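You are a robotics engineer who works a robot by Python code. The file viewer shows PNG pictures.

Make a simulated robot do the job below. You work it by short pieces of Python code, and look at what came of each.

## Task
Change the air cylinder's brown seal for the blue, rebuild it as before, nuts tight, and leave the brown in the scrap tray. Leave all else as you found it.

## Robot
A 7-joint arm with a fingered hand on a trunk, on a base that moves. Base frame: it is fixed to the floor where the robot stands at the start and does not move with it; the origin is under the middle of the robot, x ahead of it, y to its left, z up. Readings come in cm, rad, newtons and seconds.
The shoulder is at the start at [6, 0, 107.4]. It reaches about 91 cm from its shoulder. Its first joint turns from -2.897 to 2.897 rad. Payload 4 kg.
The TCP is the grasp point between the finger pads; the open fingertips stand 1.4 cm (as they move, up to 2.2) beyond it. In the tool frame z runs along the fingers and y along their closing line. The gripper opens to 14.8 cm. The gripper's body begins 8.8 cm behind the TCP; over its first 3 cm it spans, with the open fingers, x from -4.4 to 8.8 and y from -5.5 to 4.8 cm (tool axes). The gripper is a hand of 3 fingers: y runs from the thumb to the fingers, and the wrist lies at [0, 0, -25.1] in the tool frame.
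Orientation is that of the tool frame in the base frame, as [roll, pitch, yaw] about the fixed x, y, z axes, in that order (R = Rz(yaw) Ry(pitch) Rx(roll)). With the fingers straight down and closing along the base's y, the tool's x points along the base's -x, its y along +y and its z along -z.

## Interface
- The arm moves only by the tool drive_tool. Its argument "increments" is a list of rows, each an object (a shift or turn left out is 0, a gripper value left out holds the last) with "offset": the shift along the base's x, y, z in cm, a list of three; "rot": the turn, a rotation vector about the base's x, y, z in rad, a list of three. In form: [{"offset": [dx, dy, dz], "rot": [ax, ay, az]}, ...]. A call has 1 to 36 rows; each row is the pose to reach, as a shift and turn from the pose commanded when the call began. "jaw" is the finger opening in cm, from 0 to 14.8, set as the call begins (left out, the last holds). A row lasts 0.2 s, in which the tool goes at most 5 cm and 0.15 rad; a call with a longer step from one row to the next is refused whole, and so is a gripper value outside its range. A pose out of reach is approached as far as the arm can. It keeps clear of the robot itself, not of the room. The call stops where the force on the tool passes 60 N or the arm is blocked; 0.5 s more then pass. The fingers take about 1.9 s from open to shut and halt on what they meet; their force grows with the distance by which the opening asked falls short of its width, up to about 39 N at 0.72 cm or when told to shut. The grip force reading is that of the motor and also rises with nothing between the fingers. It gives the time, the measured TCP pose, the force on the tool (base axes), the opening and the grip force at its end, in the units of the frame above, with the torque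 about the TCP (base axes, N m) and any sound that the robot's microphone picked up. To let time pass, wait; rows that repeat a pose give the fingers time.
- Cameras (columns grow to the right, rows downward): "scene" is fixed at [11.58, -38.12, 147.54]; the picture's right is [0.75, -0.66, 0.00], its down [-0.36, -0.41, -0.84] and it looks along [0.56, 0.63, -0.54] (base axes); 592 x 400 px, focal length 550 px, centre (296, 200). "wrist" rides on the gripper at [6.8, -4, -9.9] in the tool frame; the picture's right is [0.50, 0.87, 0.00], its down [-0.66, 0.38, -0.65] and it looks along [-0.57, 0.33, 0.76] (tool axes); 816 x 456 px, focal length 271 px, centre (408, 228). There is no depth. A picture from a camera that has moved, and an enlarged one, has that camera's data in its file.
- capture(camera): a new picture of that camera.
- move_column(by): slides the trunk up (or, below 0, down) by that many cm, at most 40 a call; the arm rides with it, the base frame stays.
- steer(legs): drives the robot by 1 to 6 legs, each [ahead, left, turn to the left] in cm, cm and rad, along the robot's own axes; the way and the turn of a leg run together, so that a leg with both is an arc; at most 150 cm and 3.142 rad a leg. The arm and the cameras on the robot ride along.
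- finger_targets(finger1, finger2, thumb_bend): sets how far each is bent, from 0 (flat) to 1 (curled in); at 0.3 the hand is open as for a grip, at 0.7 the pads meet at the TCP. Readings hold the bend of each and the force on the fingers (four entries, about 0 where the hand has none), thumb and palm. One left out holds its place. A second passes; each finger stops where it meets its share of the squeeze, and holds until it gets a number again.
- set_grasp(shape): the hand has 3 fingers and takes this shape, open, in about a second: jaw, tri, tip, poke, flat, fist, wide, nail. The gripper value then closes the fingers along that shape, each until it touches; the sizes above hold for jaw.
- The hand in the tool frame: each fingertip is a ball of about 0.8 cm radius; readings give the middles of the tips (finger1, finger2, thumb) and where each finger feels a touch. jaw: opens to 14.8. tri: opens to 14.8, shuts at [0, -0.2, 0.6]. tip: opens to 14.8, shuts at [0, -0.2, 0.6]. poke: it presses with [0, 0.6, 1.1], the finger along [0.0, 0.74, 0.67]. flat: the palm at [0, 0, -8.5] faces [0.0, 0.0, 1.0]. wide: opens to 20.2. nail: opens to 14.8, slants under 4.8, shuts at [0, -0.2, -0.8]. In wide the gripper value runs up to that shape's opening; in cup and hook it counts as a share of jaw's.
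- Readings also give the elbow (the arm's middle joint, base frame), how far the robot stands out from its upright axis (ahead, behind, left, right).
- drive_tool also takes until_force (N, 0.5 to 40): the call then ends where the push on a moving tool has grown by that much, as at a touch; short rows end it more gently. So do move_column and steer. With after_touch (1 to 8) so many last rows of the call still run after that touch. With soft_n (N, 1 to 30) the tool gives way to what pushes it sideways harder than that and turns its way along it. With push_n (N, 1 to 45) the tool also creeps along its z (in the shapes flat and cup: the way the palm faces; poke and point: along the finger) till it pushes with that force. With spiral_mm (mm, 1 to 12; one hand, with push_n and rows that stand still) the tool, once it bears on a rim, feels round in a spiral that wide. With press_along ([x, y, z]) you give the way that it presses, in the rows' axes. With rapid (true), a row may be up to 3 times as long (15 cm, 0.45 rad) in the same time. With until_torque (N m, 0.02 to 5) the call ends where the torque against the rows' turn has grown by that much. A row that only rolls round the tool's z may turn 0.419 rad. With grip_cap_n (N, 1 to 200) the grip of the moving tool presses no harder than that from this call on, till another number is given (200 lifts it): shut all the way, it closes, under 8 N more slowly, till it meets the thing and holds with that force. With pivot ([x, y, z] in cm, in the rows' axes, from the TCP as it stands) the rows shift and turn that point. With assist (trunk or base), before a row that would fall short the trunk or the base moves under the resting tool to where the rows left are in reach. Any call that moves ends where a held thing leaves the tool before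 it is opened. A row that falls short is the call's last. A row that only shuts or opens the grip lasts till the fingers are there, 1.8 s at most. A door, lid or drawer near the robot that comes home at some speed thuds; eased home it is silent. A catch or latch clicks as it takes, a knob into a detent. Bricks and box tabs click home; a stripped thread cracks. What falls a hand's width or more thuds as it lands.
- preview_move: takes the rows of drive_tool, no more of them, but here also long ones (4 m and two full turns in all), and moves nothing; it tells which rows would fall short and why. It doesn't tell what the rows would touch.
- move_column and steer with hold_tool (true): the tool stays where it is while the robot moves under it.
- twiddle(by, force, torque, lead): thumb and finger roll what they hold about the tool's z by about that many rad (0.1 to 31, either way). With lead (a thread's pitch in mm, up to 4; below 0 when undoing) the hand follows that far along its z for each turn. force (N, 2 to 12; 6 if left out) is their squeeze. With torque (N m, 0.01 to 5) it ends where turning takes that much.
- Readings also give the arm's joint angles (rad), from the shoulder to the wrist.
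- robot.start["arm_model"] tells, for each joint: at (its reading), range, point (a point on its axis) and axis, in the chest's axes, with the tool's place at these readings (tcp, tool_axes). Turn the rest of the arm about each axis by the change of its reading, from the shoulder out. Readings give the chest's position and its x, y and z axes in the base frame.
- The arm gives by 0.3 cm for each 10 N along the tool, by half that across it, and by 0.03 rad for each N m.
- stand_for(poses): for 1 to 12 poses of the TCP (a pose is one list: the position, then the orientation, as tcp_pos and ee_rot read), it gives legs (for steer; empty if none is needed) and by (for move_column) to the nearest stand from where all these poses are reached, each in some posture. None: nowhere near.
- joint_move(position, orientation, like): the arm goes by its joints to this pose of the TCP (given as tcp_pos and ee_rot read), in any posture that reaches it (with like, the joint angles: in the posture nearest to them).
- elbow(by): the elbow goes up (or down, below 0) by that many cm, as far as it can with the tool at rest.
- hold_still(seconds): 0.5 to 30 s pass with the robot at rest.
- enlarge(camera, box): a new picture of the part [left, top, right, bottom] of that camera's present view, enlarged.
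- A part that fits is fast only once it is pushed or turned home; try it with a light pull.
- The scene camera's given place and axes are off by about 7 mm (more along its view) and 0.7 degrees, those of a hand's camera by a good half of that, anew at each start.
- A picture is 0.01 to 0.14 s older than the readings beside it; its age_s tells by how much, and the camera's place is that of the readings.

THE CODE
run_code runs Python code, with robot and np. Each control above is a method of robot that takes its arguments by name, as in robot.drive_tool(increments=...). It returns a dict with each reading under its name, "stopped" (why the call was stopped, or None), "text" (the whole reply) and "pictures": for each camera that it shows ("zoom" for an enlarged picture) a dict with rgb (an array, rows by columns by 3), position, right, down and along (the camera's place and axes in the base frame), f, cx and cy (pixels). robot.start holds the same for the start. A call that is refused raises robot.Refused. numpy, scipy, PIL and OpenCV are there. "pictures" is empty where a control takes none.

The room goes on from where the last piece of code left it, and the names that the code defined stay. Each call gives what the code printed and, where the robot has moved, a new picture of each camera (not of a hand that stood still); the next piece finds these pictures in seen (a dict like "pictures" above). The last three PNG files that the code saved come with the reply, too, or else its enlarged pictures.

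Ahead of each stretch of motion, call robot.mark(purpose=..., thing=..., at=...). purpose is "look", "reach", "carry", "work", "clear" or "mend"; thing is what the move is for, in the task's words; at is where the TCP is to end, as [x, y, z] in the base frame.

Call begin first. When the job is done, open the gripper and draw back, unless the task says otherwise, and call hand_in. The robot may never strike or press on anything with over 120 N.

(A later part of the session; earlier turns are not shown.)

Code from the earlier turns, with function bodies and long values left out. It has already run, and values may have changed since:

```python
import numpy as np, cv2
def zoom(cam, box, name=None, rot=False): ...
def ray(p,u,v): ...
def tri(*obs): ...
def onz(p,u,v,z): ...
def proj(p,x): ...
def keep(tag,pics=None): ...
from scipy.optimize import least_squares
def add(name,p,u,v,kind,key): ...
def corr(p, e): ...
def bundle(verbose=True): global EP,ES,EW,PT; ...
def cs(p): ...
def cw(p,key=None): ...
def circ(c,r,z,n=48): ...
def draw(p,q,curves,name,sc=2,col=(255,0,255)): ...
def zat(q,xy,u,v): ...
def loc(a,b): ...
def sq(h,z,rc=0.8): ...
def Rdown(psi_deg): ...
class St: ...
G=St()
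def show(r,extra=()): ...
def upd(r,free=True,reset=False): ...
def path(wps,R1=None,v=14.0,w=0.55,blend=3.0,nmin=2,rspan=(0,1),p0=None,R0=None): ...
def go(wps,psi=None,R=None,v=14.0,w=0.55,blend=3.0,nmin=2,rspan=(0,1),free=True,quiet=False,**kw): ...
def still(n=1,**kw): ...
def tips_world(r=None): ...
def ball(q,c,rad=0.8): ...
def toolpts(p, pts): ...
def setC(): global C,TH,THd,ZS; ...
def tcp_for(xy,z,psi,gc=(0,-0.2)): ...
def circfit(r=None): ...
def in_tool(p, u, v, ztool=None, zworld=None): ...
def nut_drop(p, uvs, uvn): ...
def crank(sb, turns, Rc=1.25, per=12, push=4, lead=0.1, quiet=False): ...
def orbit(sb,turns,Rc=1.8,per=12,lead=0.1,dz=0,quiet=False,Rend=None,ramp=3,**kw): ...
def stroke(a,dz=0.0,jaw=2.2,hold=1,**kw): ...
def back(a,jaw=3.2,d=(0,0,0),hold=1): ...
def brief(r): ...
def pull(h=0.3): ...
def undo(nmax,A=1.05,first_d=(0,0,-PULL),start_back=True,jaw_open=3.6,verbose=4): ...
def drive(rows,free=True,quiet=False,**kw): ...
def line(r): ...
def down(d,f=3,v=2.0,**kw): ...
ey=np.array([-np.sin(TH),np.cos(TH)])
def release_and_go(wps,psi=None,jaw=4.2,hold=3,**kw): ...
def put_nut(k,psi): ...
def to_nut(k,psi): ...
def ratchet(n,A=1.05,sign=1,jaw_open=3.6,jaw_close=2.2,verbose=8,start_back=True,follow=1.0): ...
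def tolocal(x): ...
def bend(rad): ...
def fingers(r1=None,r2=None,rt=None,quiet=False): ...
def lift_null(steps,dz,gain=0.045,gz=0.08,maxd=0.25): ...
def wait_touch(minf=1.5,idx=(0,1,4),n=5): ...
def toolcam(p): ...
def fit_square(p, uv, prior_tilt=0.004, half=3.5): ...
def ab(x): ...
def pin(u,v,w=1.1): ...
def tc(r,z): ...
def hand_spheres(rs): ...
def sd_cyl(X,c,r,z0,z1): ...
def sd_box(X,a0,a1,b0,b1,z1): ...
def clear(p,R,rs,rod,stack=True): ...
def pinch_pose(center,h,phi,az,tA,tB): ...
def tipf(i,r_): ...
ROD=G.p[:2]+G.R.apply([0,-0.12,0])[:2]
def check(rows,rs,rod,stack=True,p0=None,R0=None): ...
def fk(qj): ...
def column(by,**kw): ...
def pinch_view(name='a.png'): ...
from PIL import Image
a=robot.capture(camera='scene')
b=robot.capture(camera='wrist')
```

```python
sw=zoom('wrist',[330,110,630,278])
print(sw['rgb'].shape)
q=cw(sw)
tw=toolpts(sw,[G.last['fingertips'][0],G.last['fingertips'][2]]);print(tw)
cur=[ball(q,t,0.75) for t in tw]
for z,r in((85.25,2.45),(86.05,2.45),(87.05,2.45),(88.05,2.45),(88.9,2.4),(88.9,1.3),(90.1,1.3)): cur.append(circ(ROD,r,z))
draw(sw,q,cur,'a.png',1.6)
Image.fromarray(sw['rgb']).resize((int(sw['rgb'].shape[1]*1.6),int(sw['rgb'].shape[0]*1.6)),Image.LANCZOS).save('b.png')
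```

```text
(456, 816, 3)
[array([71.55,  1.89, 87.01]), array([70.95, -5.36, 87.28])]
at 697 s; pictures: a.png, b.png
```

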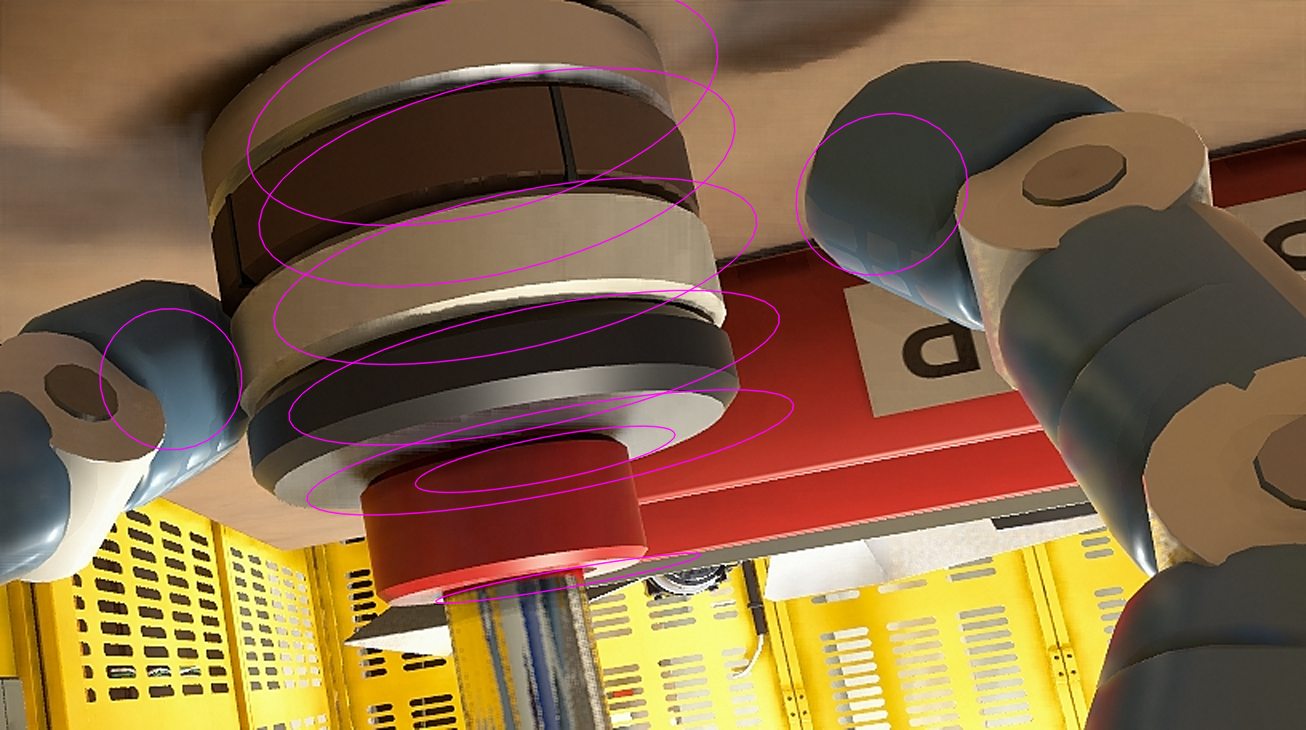

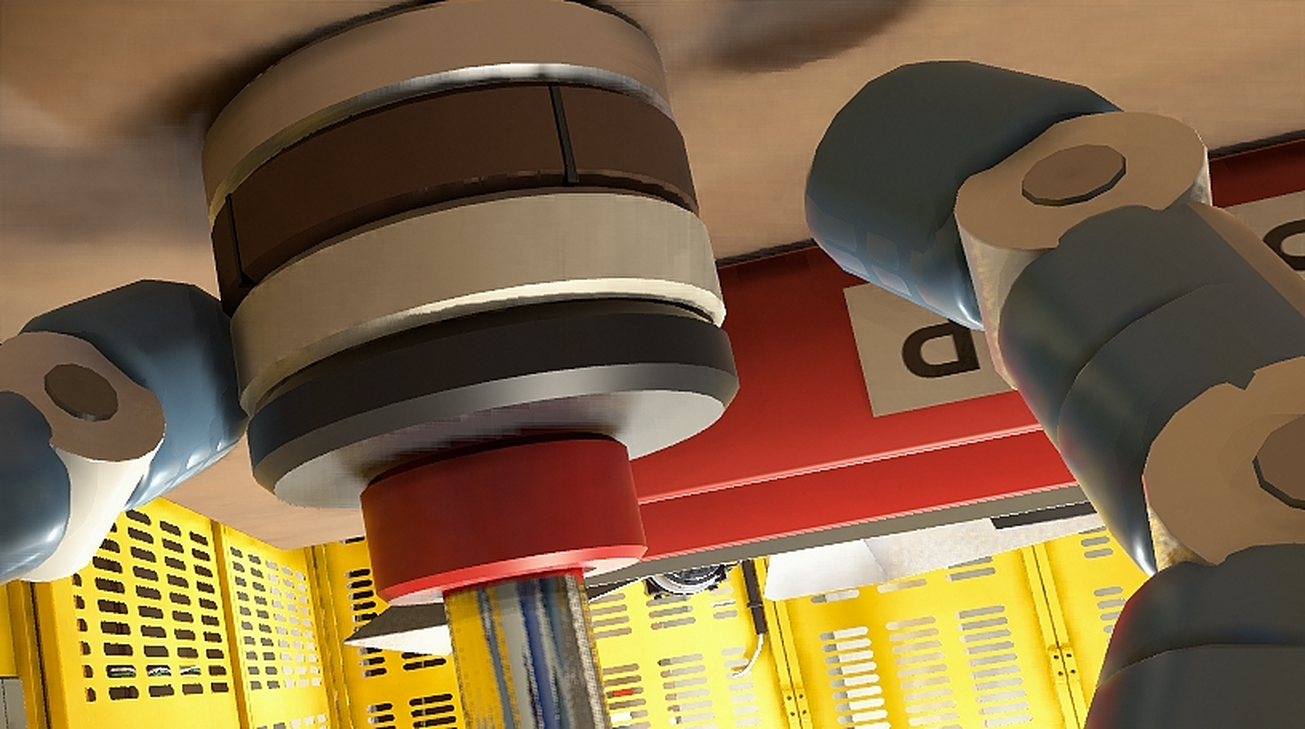

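```python
def fit_cyl(q,pts,x0):
    # pts: (u,v,radius) silhouette points of a vertical cylinder -> centre xy
    def res(c):
        o=[]
        for u,v,r in pts:
            p0,d=ray(q,u,v);d2=d[:2]/np.linalg.norm(d[:2]);w=c-p0[:2]
            o.append(abs(d2[0]*w[1]-d2[1]*w[0])-r)
        return o
    s=least_squares(res,np.array(x0,float));return s.x,s.fun.round(3)
k=1/1.6
c,f=fit_cyl(q,[(204*k,170*k,2.45),(663*k,65*k,2.45),(232*k,330*k,2.45),(715*k,255*k,2.45),(249*k,445*k,2.4),(735*k,360*k,2.4),(365*k,530*k,1.3),(638*k,500*k,1.3),(450*k,660*k,.7),(595*k,650*k,.7)],ROD);print(c,f)
cur=[ball(q,t,0.75) for t in tw]
for z,r in((85.25,2.45),(86.05,2.45),(87.05,2.45),(88.05,2.45),(88.9,2.4),(88.9,1.3),(90.1,1.3)): cur.append(circ(c,r,z))
draw(sw,q,cur,'a.png',1.6)
print(q['position'])
for t in tw: print(np.linalg.norm(t[:2]-c), t[:2]-c)
print(G.p+G.R.apply(tipf(0,4.1)),G.p+G.R.apply(tipf(2,2.0)))
```

```text
[71.31 -2.2 ] [-0.03 -0.05 -0.07  0.04 -0.01  0.06  0.07  0.02  0.06 -0.06]
[59.61 -0.68 90.91]
4.1006778453875254 [0.25 4.09]
3.181655142488425 [-0.35 -3.16]
[71.81 -0.07 87.25] [71.05 -5.4  87.1 ]
at 697 s; pictures: a.png
```

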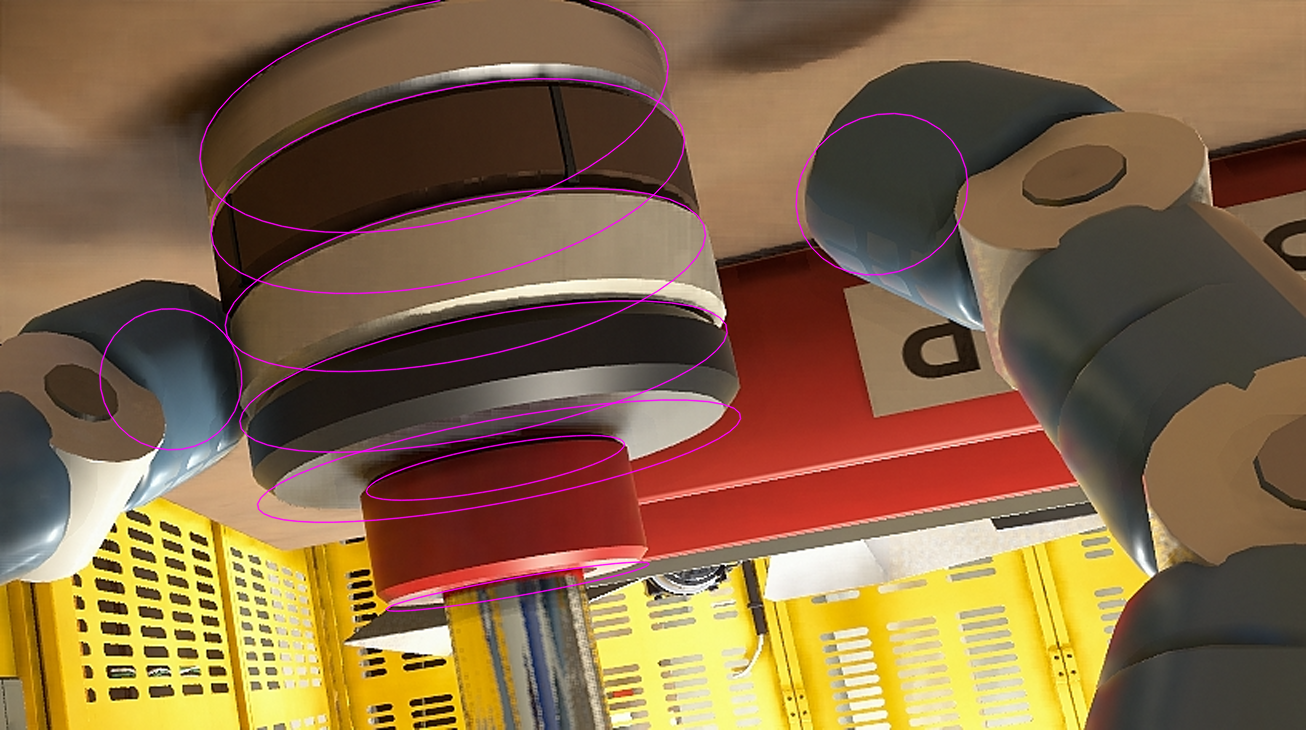

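```python
ROD=c.copy()
robot.mark(purpose='reach',thing='black ring',at=[*G.p[:2],G.p[2]+1.3])
r=column(1.3,until_force=4)
r=still(1,grip_cap_n=12,free=False,quiet=True)
r=fingers(r1=4.3)
print(wait_touch(2.0,(0,4)), line(G.last))
pinch_view('a.png')
```

```text
t=698.5 p=[71.83, -4.06, 89.76] cmd=[71.85 -4.04 89.76] rpy=[149.   28.1 121.9] F=[-0.4, -0.6, 0.4] T=[0.01, 0.03, -0.01] gap=5.78 ff=[0.1, 0.0, 0.0, 0.1] tips=[[5.37, 3.13, 0.59], [-7.1, 4.09, 0.66], [-0.04, -1.91, 0.64]] j7=-2.911 [-48.0, 11.0]
t=700.1 p=[71.85, -4.01, 89.78] cmd=[71.85 -4.04 89.76] rpy=[149.   28.2 121.9] F=[-0.2, 2.3, 0.2] T=[0.0, -0.02, 0.01] gap=4.41 ff=[4.5, 0.0, 3.1, 0.0] tips=[[4.01, 2.33, 0.6], [-7.1, 4.09, 0.66], [0.03, -1.87, 0.63]] j7=-2.909 mean force=[0.13, 0.69, -0.17] touch=[[3.6, 1.86, 0.72], None, [0.42, -1.51, 0.67]] 3.8 [0.49, 0.3, 0.64]
True t=700.1 p=[71.85, -4.01, 89.78] cmd=[71.85 -4.04 89.76] rpy=[149.   28.2 121.9] F=[-0.2, 2.3, 0.2] T=[0.0, -0.02, 0.01] gap=4.41 ff=[4.5, 0.0, 3.1, 0.0] tips=[[4.01, 2.33, 0.6], [-7.1, 4.09, 0.66], [0.03, -1.87, 0.63]] j7=-2.909 mean force=[0.13, 0.69, -0.17] touch=[[3.6, 1.86, 0.72], None, [0.42, -1.51, 0.67]]
[array([ 0.04,  2.78, 88.47]), array([ 0.09, -3.  , 88.41])]
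at 700 s; pictures: scene, wrist, a.png
```

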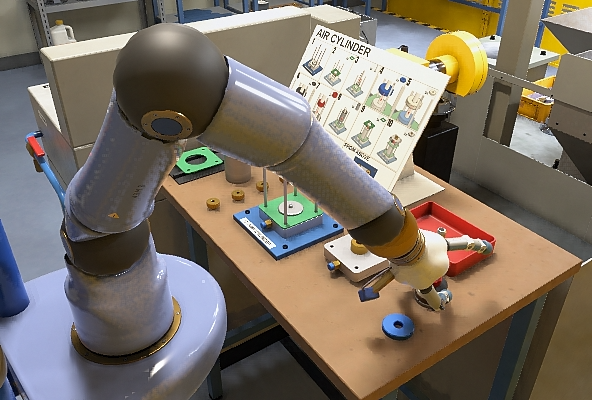

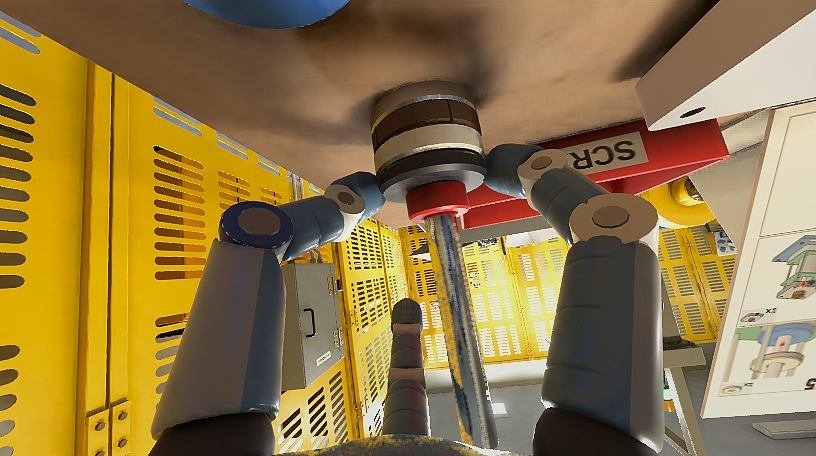

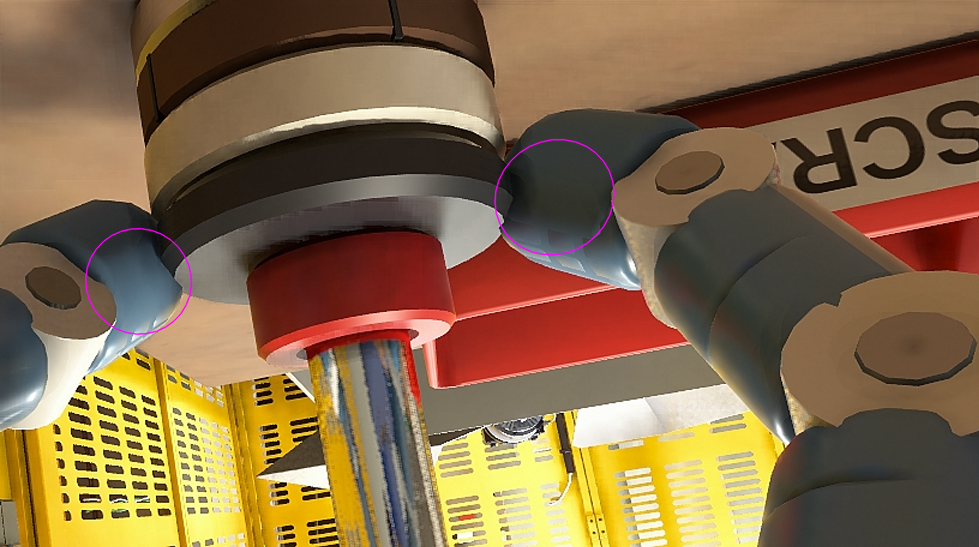

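```python
robot.mark(purpose='carry',thing='black ring with red sleeve',at=[*G.p[:2],G.p[2]+12])
r=column(0.7,until_force=6)
r=still(2,free=False)
pinch_view('a.png')
```

```text
t=701.5 p=[71.81, -4.08, 90.48] cmd=[71.81 -4.08 90.48] rpy=[149.   28.1 121.9] F=[-0.5, -1.0, 1.0] T=[-0.01, 0.0, 0.03] gap=4.17 ff=[0.1, 0.0, 0.0, 0.0] tips=[[3.83, 2.24, 0.59], [-7.1, 4.09, 0.66], [0.0, -1.94, 0.55]] j7=-2.882 STOP:the held thing left the tool; the commanded pose is now the measured one [-48.7, 10.3]
t=702.1 p=[71.81, -4.07, 90.48] cmd=[71.81 -4.08 90.48] rpy=[149.   28.2 121.9] F=[0.4, -0.2, -0.6] T=[0.01, 0.02, 0.02] gap=4.08 ff=[0.1, 0.0, 0.0, 0.0] tips=[[3.83, 2.24, 0.59], [-7.1, 4.09, 0.66], [0.0, -1.94, 0.55]] j7=-2.882 mean force=[0.04, -0.45, -0.02]
[array([ 0.2 ,  2.52, 89.37]), array([ 0.12, -3.15, 89.3 ])]
at 702 s; pictures: scene, wrist, a.png
```

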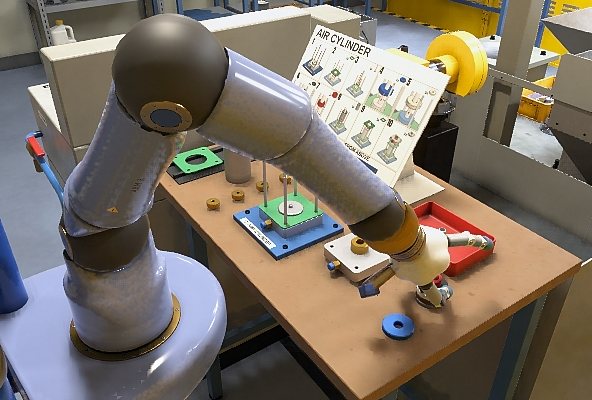

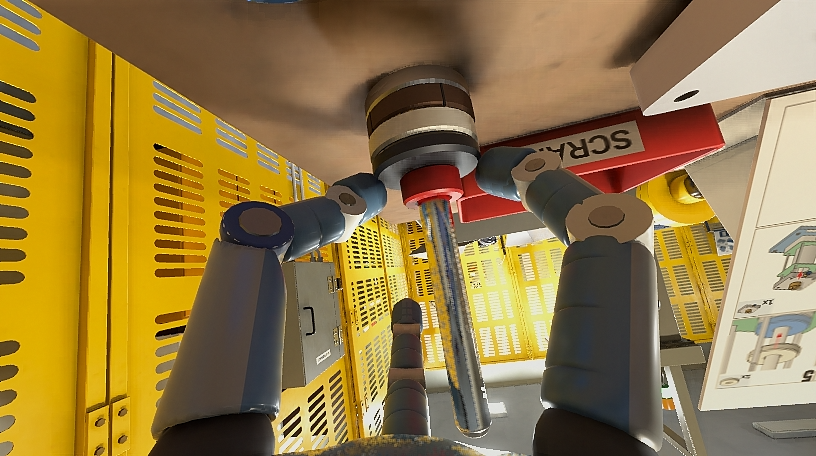

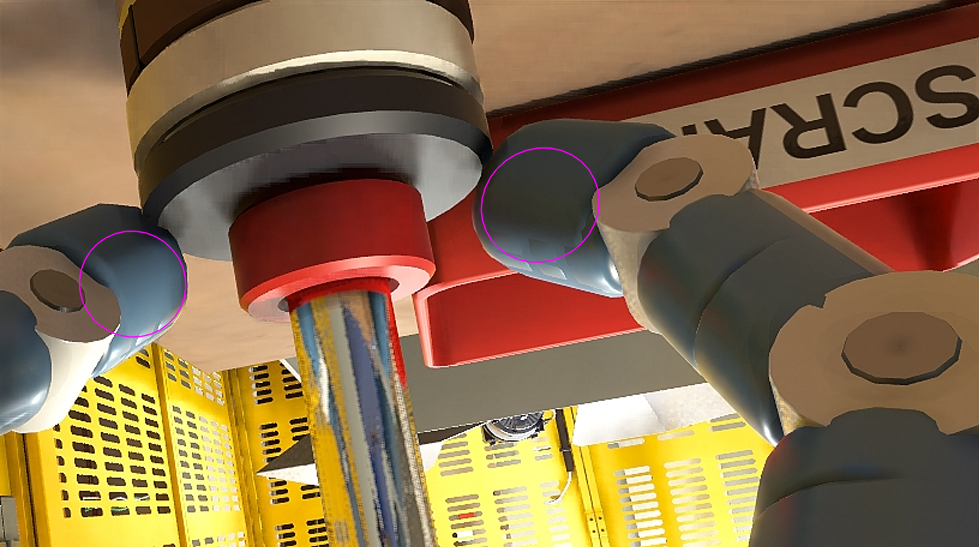

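```python
sw=zoom('wrist',[340,55,540,215])
print(sw['rgb'].shape)
q=cw(sw)
tw=toolpts(sw,[G.last['fingertips'][0],G.last['fingertips'][2]]);print(tw)
Image.fromarray(sw['rgb']).resize((int(sw['rgb'].shape[1]*2),int(sw['rgb'].shape[0]*2)),Image.LANCZOS).save('a.png')
sh=zoom('scene',[285,45,445,150]); Image.fromarray(sh['rgb']).resize((int(sh['rgb'].shape[1]*2),int(sh['rgb'].shape[0]*2)),Image.LANCZOS).save('b.png')
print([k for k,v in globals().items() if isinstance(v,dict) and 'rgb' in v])
```

```text
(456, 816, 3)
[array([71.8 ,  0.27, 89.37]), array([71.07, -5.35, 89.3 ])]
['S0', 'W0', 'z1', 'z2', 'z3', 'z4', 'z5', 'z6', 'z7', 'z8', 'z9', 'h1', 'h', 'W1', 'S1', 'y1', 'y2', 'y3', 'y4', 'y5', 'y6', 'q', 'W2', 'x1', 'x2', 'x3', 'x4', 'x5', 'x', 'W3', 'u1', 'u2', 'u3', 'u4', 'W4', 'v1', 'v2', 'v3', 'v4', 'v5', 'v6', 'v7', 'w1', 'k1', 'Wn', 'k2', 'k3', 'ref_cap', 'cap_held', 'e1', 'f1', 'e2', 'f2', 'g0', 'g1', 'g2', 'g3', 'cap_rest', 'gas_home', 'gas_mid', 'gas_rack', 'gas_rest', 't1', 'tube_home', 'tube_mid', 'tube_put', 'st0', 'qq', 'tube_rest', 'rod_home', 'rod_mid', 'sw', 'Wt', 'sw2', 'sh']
at 702 s; pictures: a.png, b.png
```

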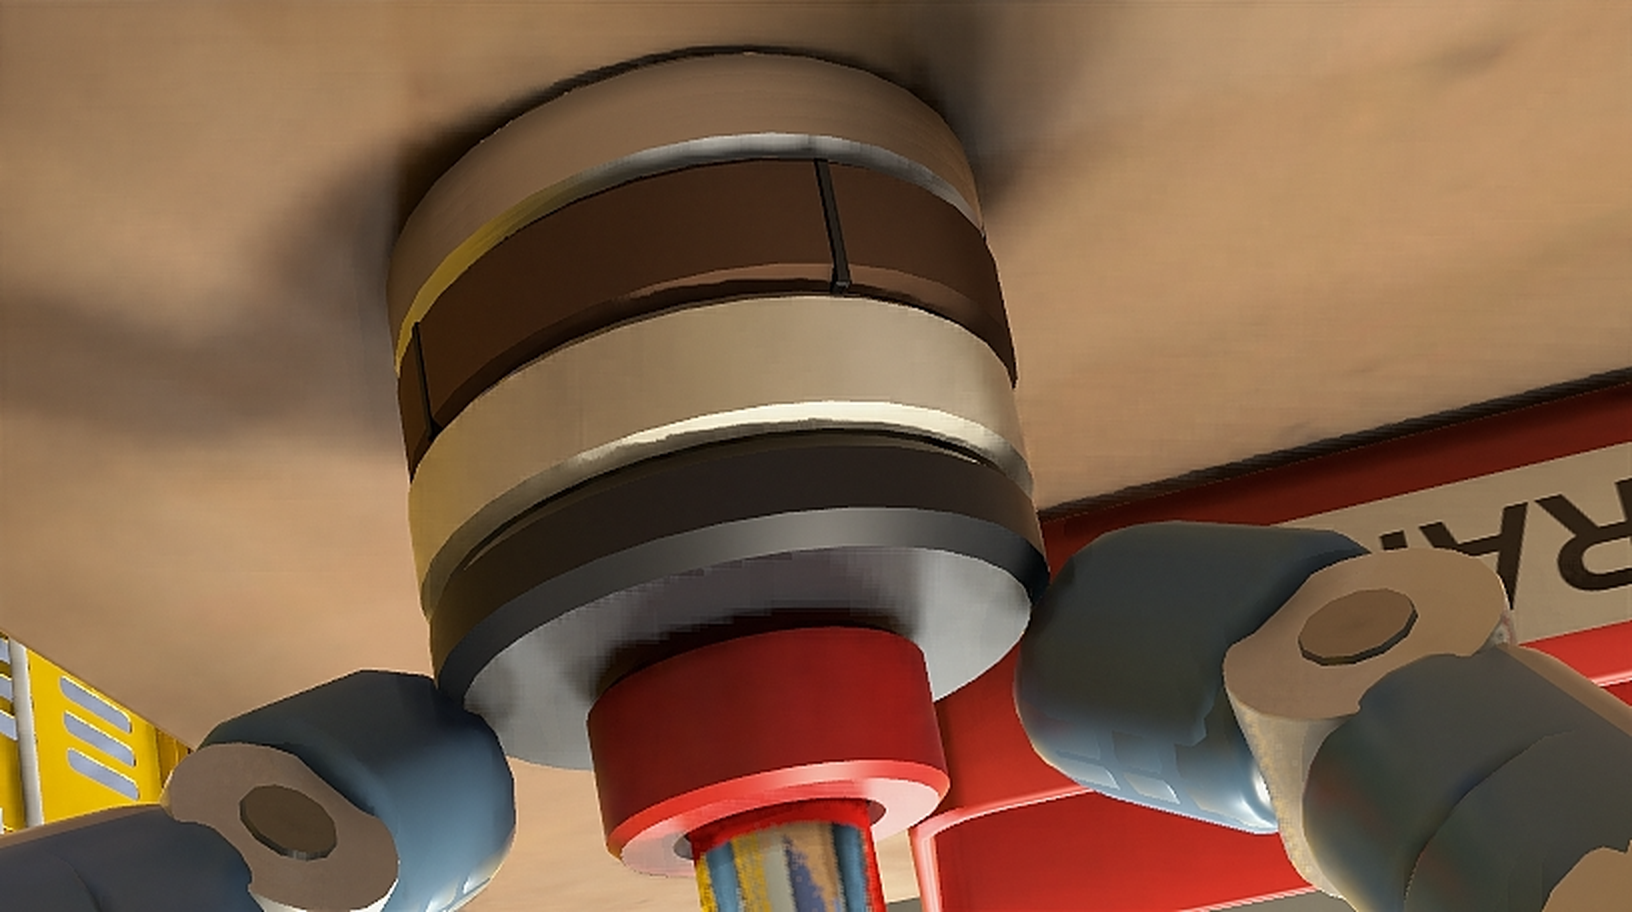

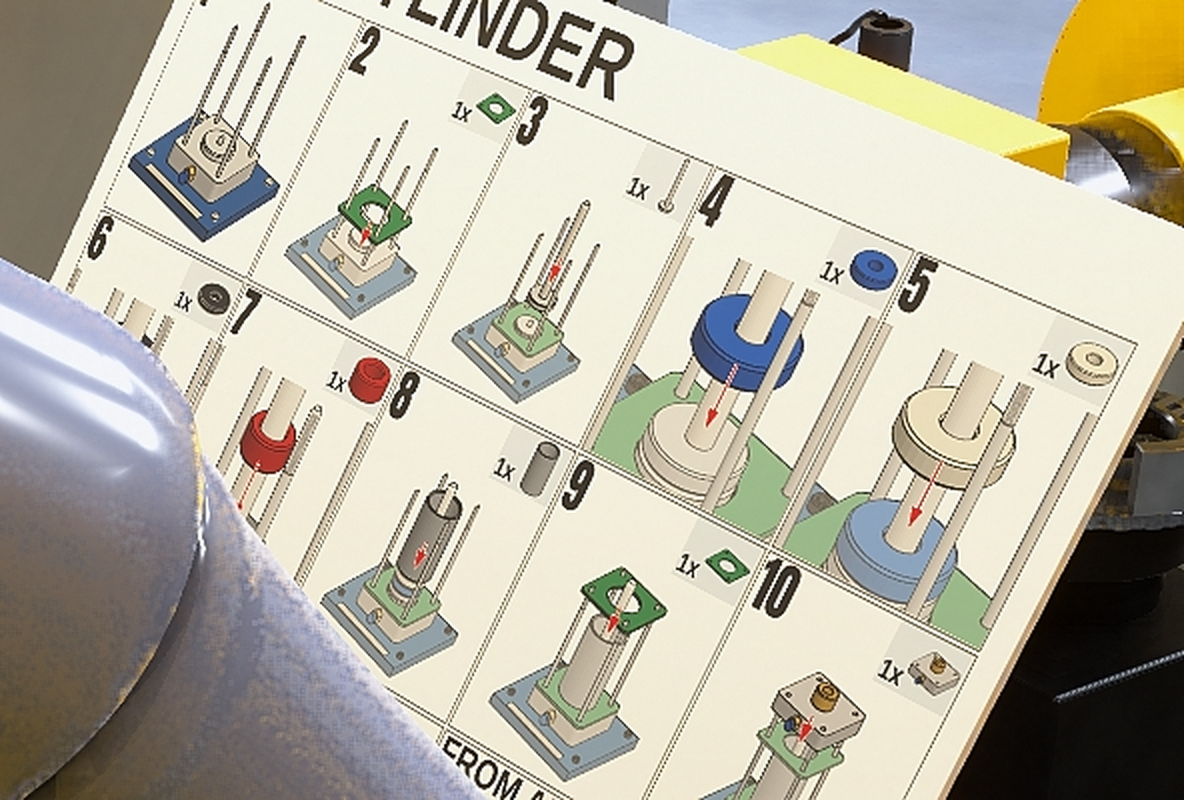

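```python
def zcyl(q,u,v,c,r):
    o,d=ray(q,u,v);w=o[:2]-c;a=d[:2]@d[:2];b=2*w@d[:2];cc=w@w-r*r;D=b*b-4*a*cc
    t=(-b-np.sqrt(max(D,0)))/(2*a);return round(float((o+t*d)[2]),2)
k=.5
c,f=fit_cyl(q,[(388*k,285*k,2.45),(972*k,180*k,2.45),(412*k,520*k,2.45),(1022*k,430*k,2.45),(431*k,650*k,2.4),(1042*k,545*k,2.4),(594*k,770*k,1.3),(938*k,720*k,1.3),(700*k,890*k,.7),(878*k,870*k,.7)],ROD);print(c,f)
for n,v,r_ in (('table',55,2.45),('pist cyl',134,2.45),('brown bot',158,2.45),('brown cyl',263,2.45),('cream bot',296,2.45),('cream cyl',402,2.45),('cream top',425,2.3),('black bot',446,2.4),('black cyl',515,2.4),('black top',557,2.15),('red bot',632,1.3),('red cyl',764,1.3),('red top',788,1.15)):
    print(n,zcyl(q,790*k,v*k,c,r_))
cur=[ball(q,t,0.75) for t in tw]
draw(sw,q,cur,'a.png',2)
```

```text
[71.46 -2.56] [-0.08 -0.    0.01 -0.04  0.06 -0.02  0.04  0.07 -0.02  0.01]
table 85.26
pist cyl 85.88
brown bot 86.06
brown cyl 86.84
cream bot 87.08
cream cyl 87.83
cream top 87.91
black bot 88.11
black cyl 88.58
black top 88.75
red bot 88.94
red cyl 89.9
red top 90.03
at 702 s; pictures: a.png
```

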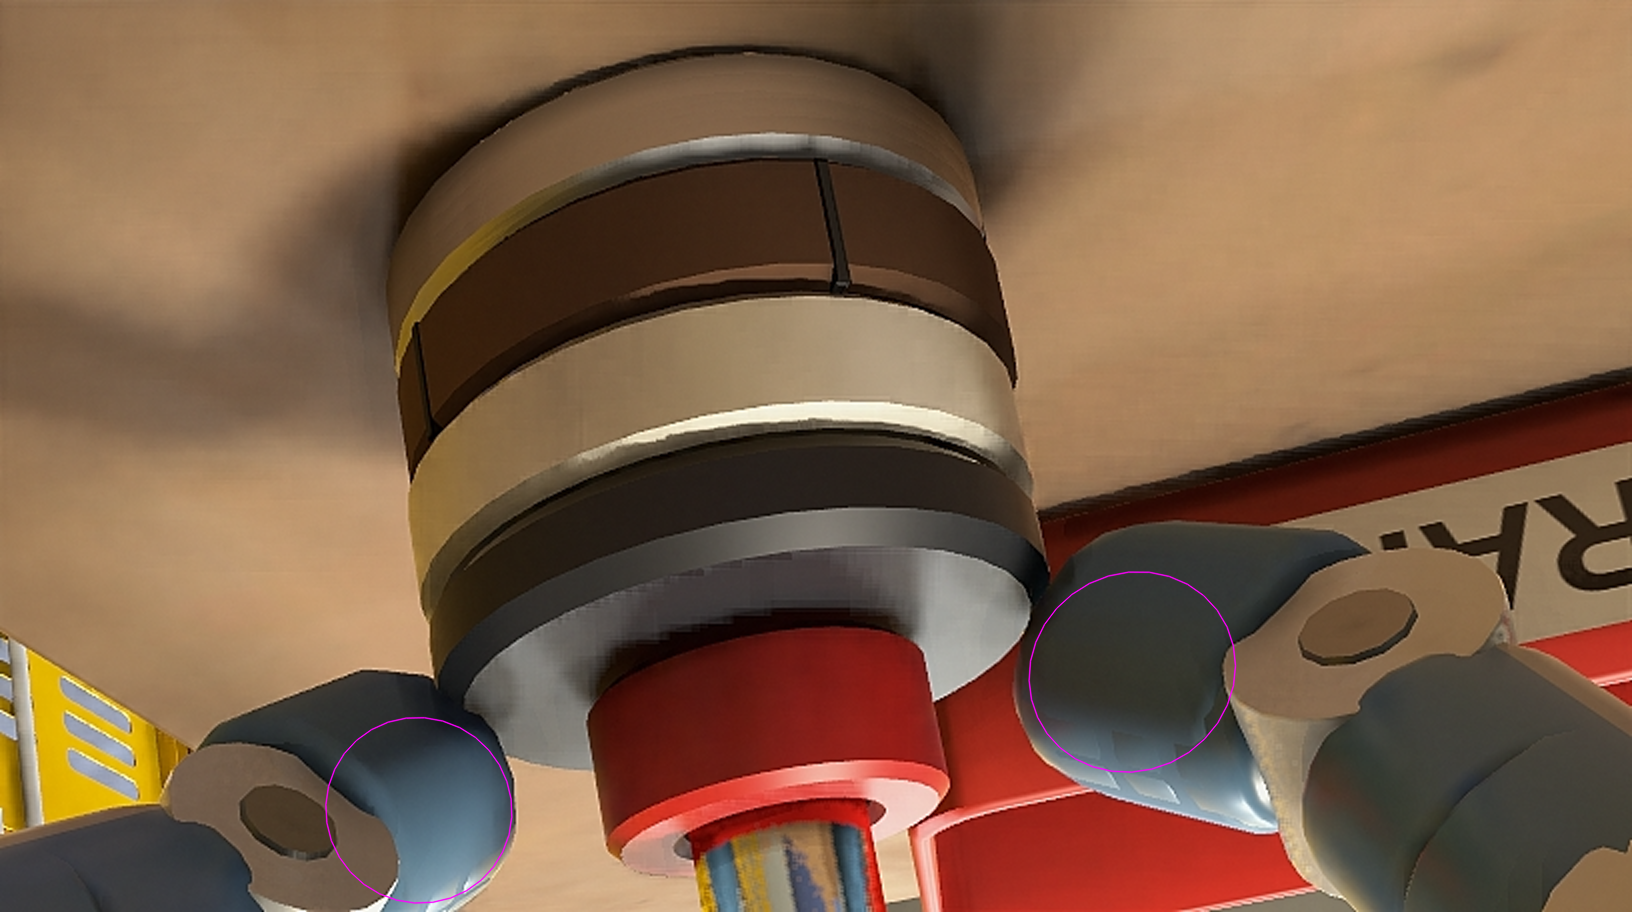

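```python
ROD=c.copy()
robot.mark(purpose='mend',thing='cream ring',at=[G.p[0],G.p[1]-0.42,G.p[2]-1.8])
r=fingers(r1=5.6)
r=go([G.p+[0.0,-0.42,0]],v=2)
r=column(-1.8,until_force=4)
def stackview(name='a.png',box=(340,75,540,235)):
    global sw,q,tw
    sw=zoom('wrist',list(box));q=cw(sw)
    tw=toolpts(sw,[G.last['fingertips'][0],G.last['fingertips'][2]]);print(tw)
    draw(sw,q,[ball(q,t,0.75) for t in tw],name,2)
stackview()
```

```text
t=703.0 p=[71.81, -4.07, 90.49] cmd=[71.81 -4.08 90.48] rpy=[149.   28.2 121.9] F=[-0.1, -0.4, -0.1] T=[-0.04, 0.01, 0.01] gap=5.23 ff=[0.0, 0.0, 0.0, 0.1] tips=[[4.74, 2.84, 0.64], [-7.1, 4.09, 0.66], [0.0, -1.94, 0.55]] j7=-2.882 mean force=[0.03, 0.09, -0.08] 0.0 [0.44, 0.3, 0.64]
t=703.7 p=[71.73, -4.29, 90.47] cmd=[71.77 -4.39 90.47] rpy=[149.   28.1 121.9] F=[-0.3, 0.2, -0.5] T=[0.04, -0.02, 0.0] gap=5.23 ff=[0.1, 0.0, 0.1, 0.0] tips=[[4.74, 2.84, 0.64], [-7.1, 4.09, 0.66], [0.0, -1.94, 0.55]] j7=-2.883
t=705.4 p=[71.78, -4.45, 88.66] cmd=[71.77 -4.41 88.67] rpy=[149.   28.2 121.9] F=[0.4, 0.3, -0.1] T=[-0.01, 0.01, -0.03] gap=5.23 ff=[0.0, 0.0, 0.0, 0.1] tips=[[4.74, 2.84, 0.64], [-7.1, 4.09, 0.66], [0.0, -1.94, 0.55]] j7=-2.84 [-46.9, 12.1]
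[array([71.63,  0.96, 87.35]), array([70.93, -5.74, 87.49])]
at 705 s; pictures: scene, wrist, a.png
```

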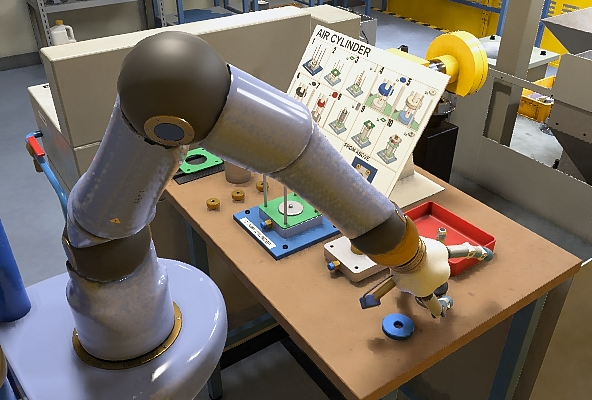

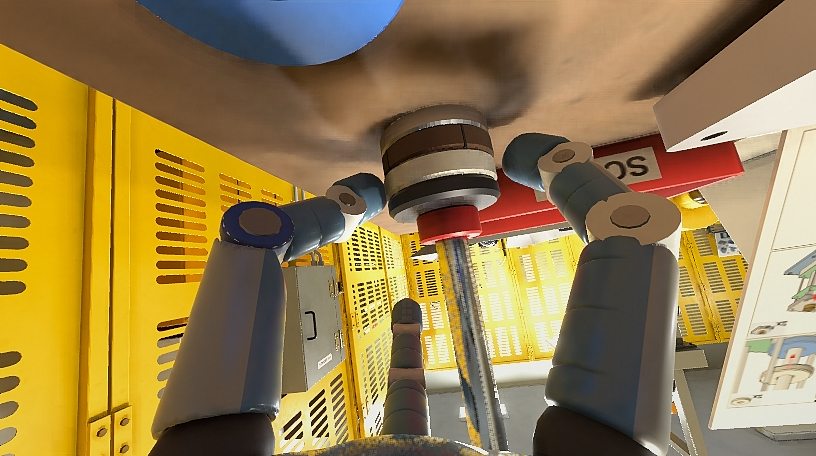

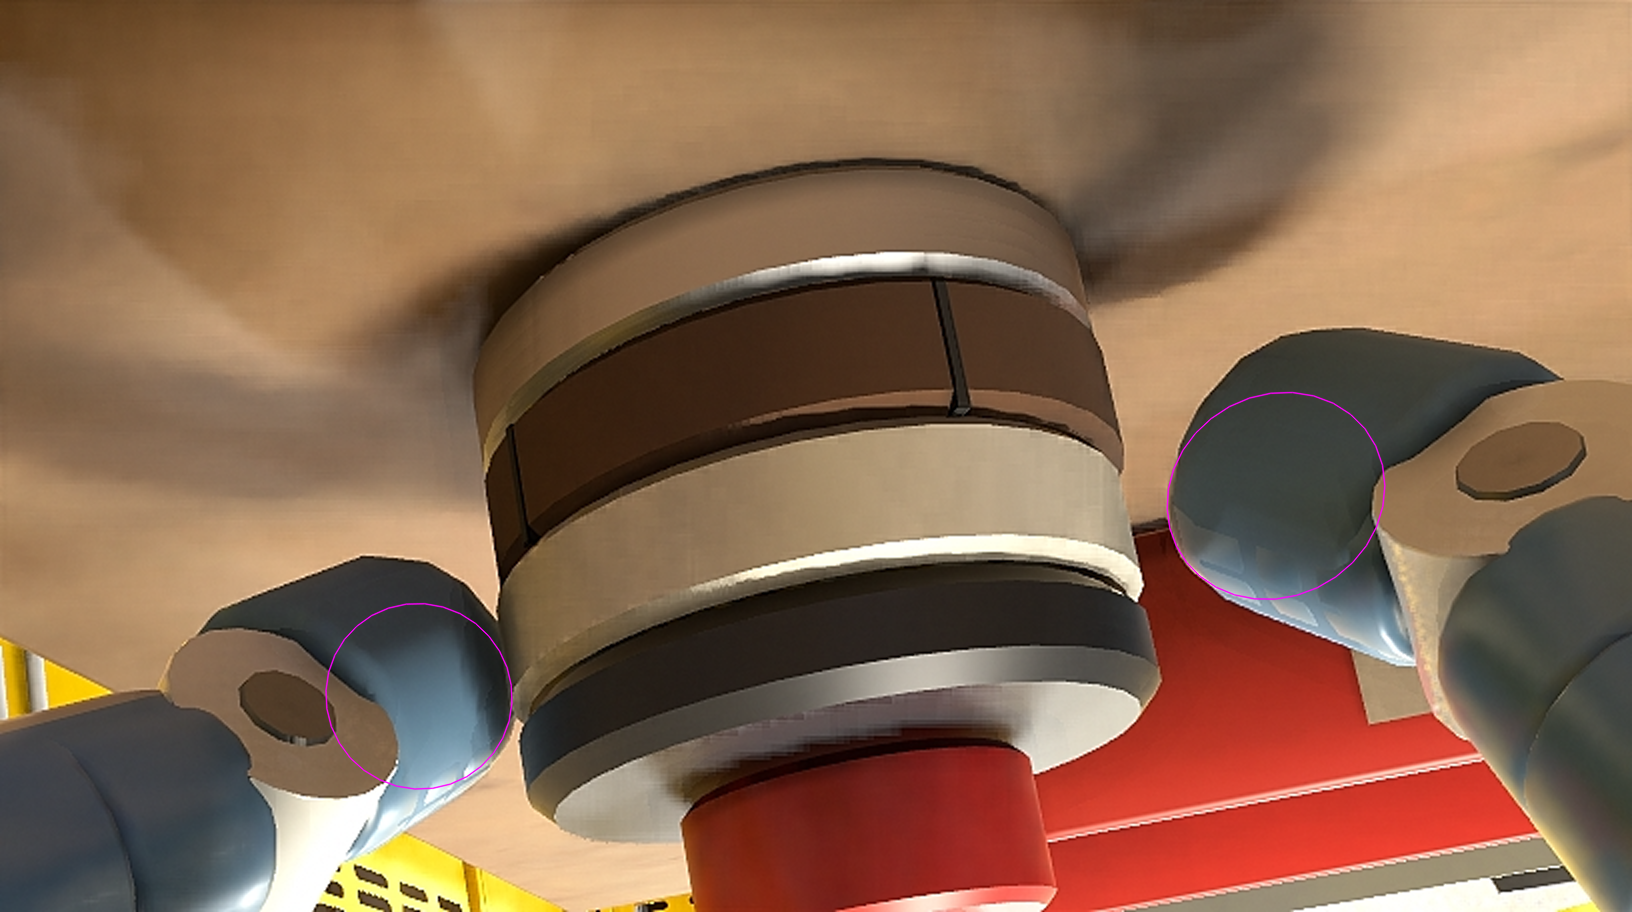

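```python
k=.5
c,f=fit_cyl(q,[(474*k,385*k,2.45),(1078*k,270*k,2.45),(492*k,540*k,2.45),(1113*k,410*k,2.45),(503*k,660*k,2.45),(1134*k,540*k,2.45)],ROD);print(c,f)
for n,v,r_ in (('table',169,2.45),('pist cyl',252,2.45),('brown bot',281,2.45),('brown cyl',391,2.45),('cream bot',424,2.45),('cream cyl',538,2.45),('black bot',584,2.4),('black cyl',656,2.4)):
    print(n,zcyl(q,900*k,v*k,c,r_))
for r1_ in (5.5,4.9,4.7): print(r1_,toolpts(sw,[tipf(0,r1_)])[0]-[*c,0])
print(tw[1]-[*c,0])
```

```text
[71.44 -2.51] [-0.05  0.   -0.    0.03  0.05 -0.03]
table 85.25
pist cyl 85.86
brown bot 86.06
brown cyl 86.83
cream bot 87.05
cream cyl 87.81
black bot 88.09
black cyl 88.56
5.5 [ 0.1   3.43 87.33]
4.9 [ 0.16  2.84 87.44]
4.7 [ 0.19  2.64 87.48]
[-0.51 -3.23 87.49]
at 705 s; pictures: none, as the robot has not moved
```

```python
ROD=c.copy()
robot.mark(purpose='reach',thing='cream ring',at=[G.p[0]+0.15,G.p[1]+0.12,G.p[2]])
r=go([G.p+[0.15,0.12,0.02]],v=2,free=False,grip_cap_n=9)
r=fingers(r1=4.5)
print(wait_touch(1.5,(0,4)))
r=still(3,free=False)
stackview()
```

```text
t=705.9 p=[71.77, -4.32, 88.62] cmd=[71.92 -4.29 88.69] rpy=[149.   28.2 121.9] F=[-0.9, 0.0, -0.3] T=[-0.02, 0.04, 0.0] gap=5.24 ff=[0.0, 0.0, 0.0, 0.1] tips=[[4.74, 2.84, 0.64], [-7.1, 4.09, 0.66], [0.0, -1.94, 0.55]] j7=-2.838
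t=707.2 p=[71.76, -4.3, 88.63] cmd=[71.92 -4.29 88.69] rpy=[149.   28.2 121.9] F=[-0.8, 0.8, -0.8] T=[0.02, 0.0, 0.0] gap=4.5 ff=[3.3, 0.1, 2.2, 0.1] tips=[[4.1, 2.41, 0.67], [-7.1, 4.09, 0.66], [-0.08, -1.84, 0.67]] j7=-2.838 mean force=[-0.11, 0.49, -0.08] touch=[[3.71, 1.88, 0.54], None, [0.4, -1.44, 0.57]] 3.0 [0.48, 0.3, 0.65]
True
t=707.9 p=[71.77, -4.32, 88.61] cmd=[71.92 -4.29 88.69] rpy=[149.   28.2 122.2] F=[-0.7, 1.2, 0.2] T=[-0.04, -0.03, 0.01] gap=4.45 ff=[3.4, 0.0, 2.5, 0.0] tips=[[4.1, 2.41, 0.67], [-7.1, 4.09, 0.66], [0.03, -1.76, 0.62]] j7=-2.84 mean force=[-0.3, 0.82, -0.22] touch=[[3.77, 2.0, 0.56], None, [0.34, -1.53, 0.61]]
[array([71.8 ,  0.38, 87.36]), array([71.18, -5.42, 87.43])]
at 708 s; pictures: scene, wrist, a.png
```

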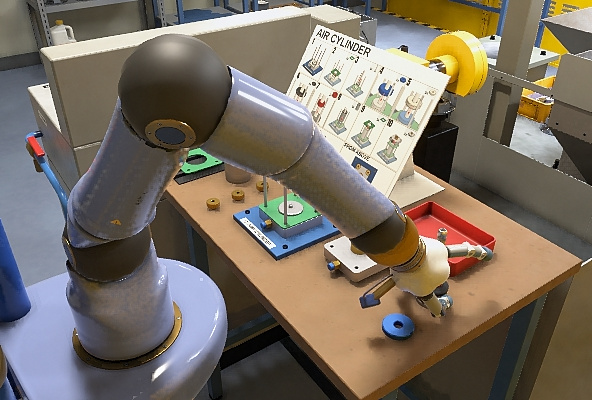

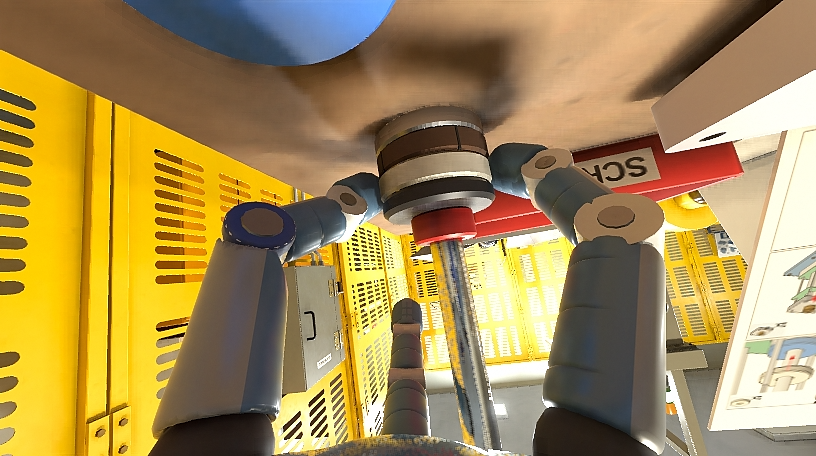

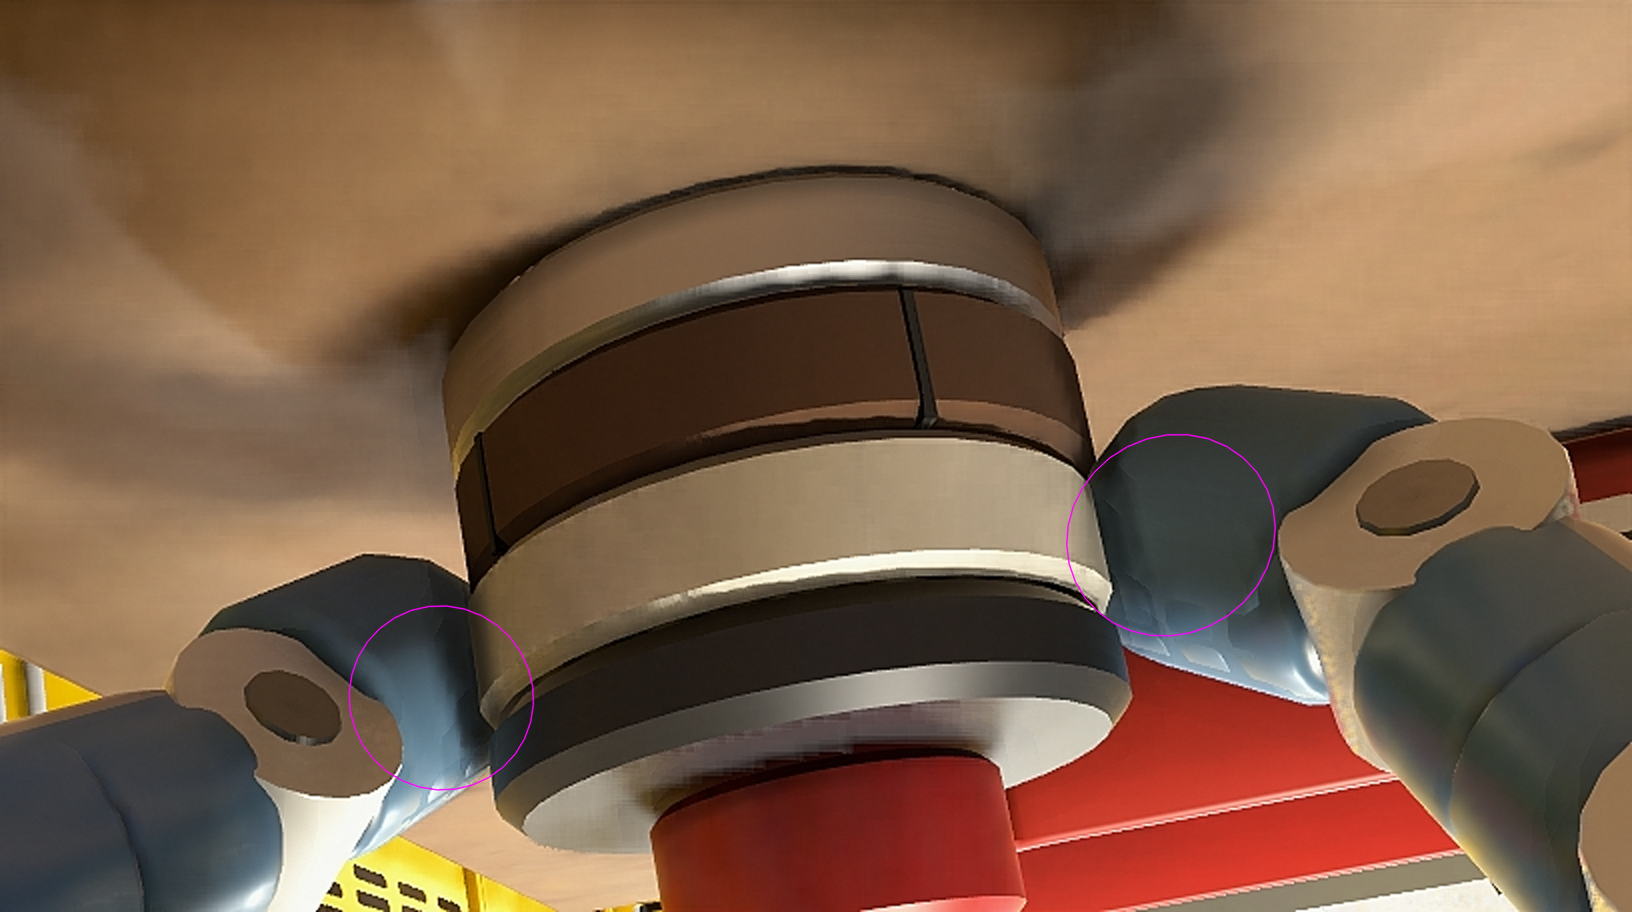

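```python
robot.mark(purpose='carry',thing='cream ring with black ring and red sleeve',at=[*G.p[:2],G.p[2]+13])
r=drive([dict(offset=[-0.02,0.06,0.0]),dict(offset=[-0.03,0.12,0.0]),dict(offset=[-0.03,0.12,0.0]),dict(offset=[-0.03,0.12,0.0])],free=False)
r=column(0.4,until_force=6)
r=still(3,free=False)
stackview()
```

```text
t=708.9 p=[71.91, -4.12, 88.67] cmd=[71.89 -4.17 88.69] rpy=[149.   28.2 121.9] F=[-0.3, 0.0, -0.4] T=[-0.07, -0.01, 0.0] gap=4.47 ff=[2.9, 0.0, 3.4, 0.0] tips=[[4.02, 2.29, 0.59], [-7.1, 4.09, 0.66], [0.0, -1.97, 0.58]] j7=-2.747 mean force=[-0.1, -0.66, -0.09] touch=[[3.55, 2.09, 0.65], None, [0.43, -1.46, 0.56]]
t=709.7 p=[71.95, -4.22, 88.89] cmd=[71.91 -4.18 89.04] rpy=[149.   28.2 122.2] F=[-0.4, -0.7, -3.1] T=[-0.06, -0.03, 0.02] gap=4.48 ff=[2.8, 0.0, 2.8, 0.0] tips=[[4.16, 2.35, 0.53], [-7.1, 4.09, 0.66], [-0.03, -1.96, 0.67]] j7=-2.7 touch=[[3.63, 1.93, 0.57], None, [0.4, -1.56, 0.68]] [-47.3, 11.7]
t=710.4 p=[71.92, -4.18, 88.92] cmd=[71.91 -4.18 89.04] rpy=[148.9  28.2 122. ] F=[-0.5, -0.7, -2.6] T=[-0.06, -0.03, -0.02] gap=4.48 ff=[2.7, 0.0, 2.8, 0.0] tips=[[4.16, 2.35, 0.53], [-7.1, 4.09, 0.66], [-0.03, -1.96, 0.67]] j7=-2.702 mean force=[0.07, -0.27, -2.96] touch=[[3.6, 1.87, 0.65], None, [0.4, -1.56, 0.68]]
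[array([71.67,  0.49, 87.63]), array([71.13, -5.49, 87.55])]
at 710 s; pictures: scene, wrist, a.png
```

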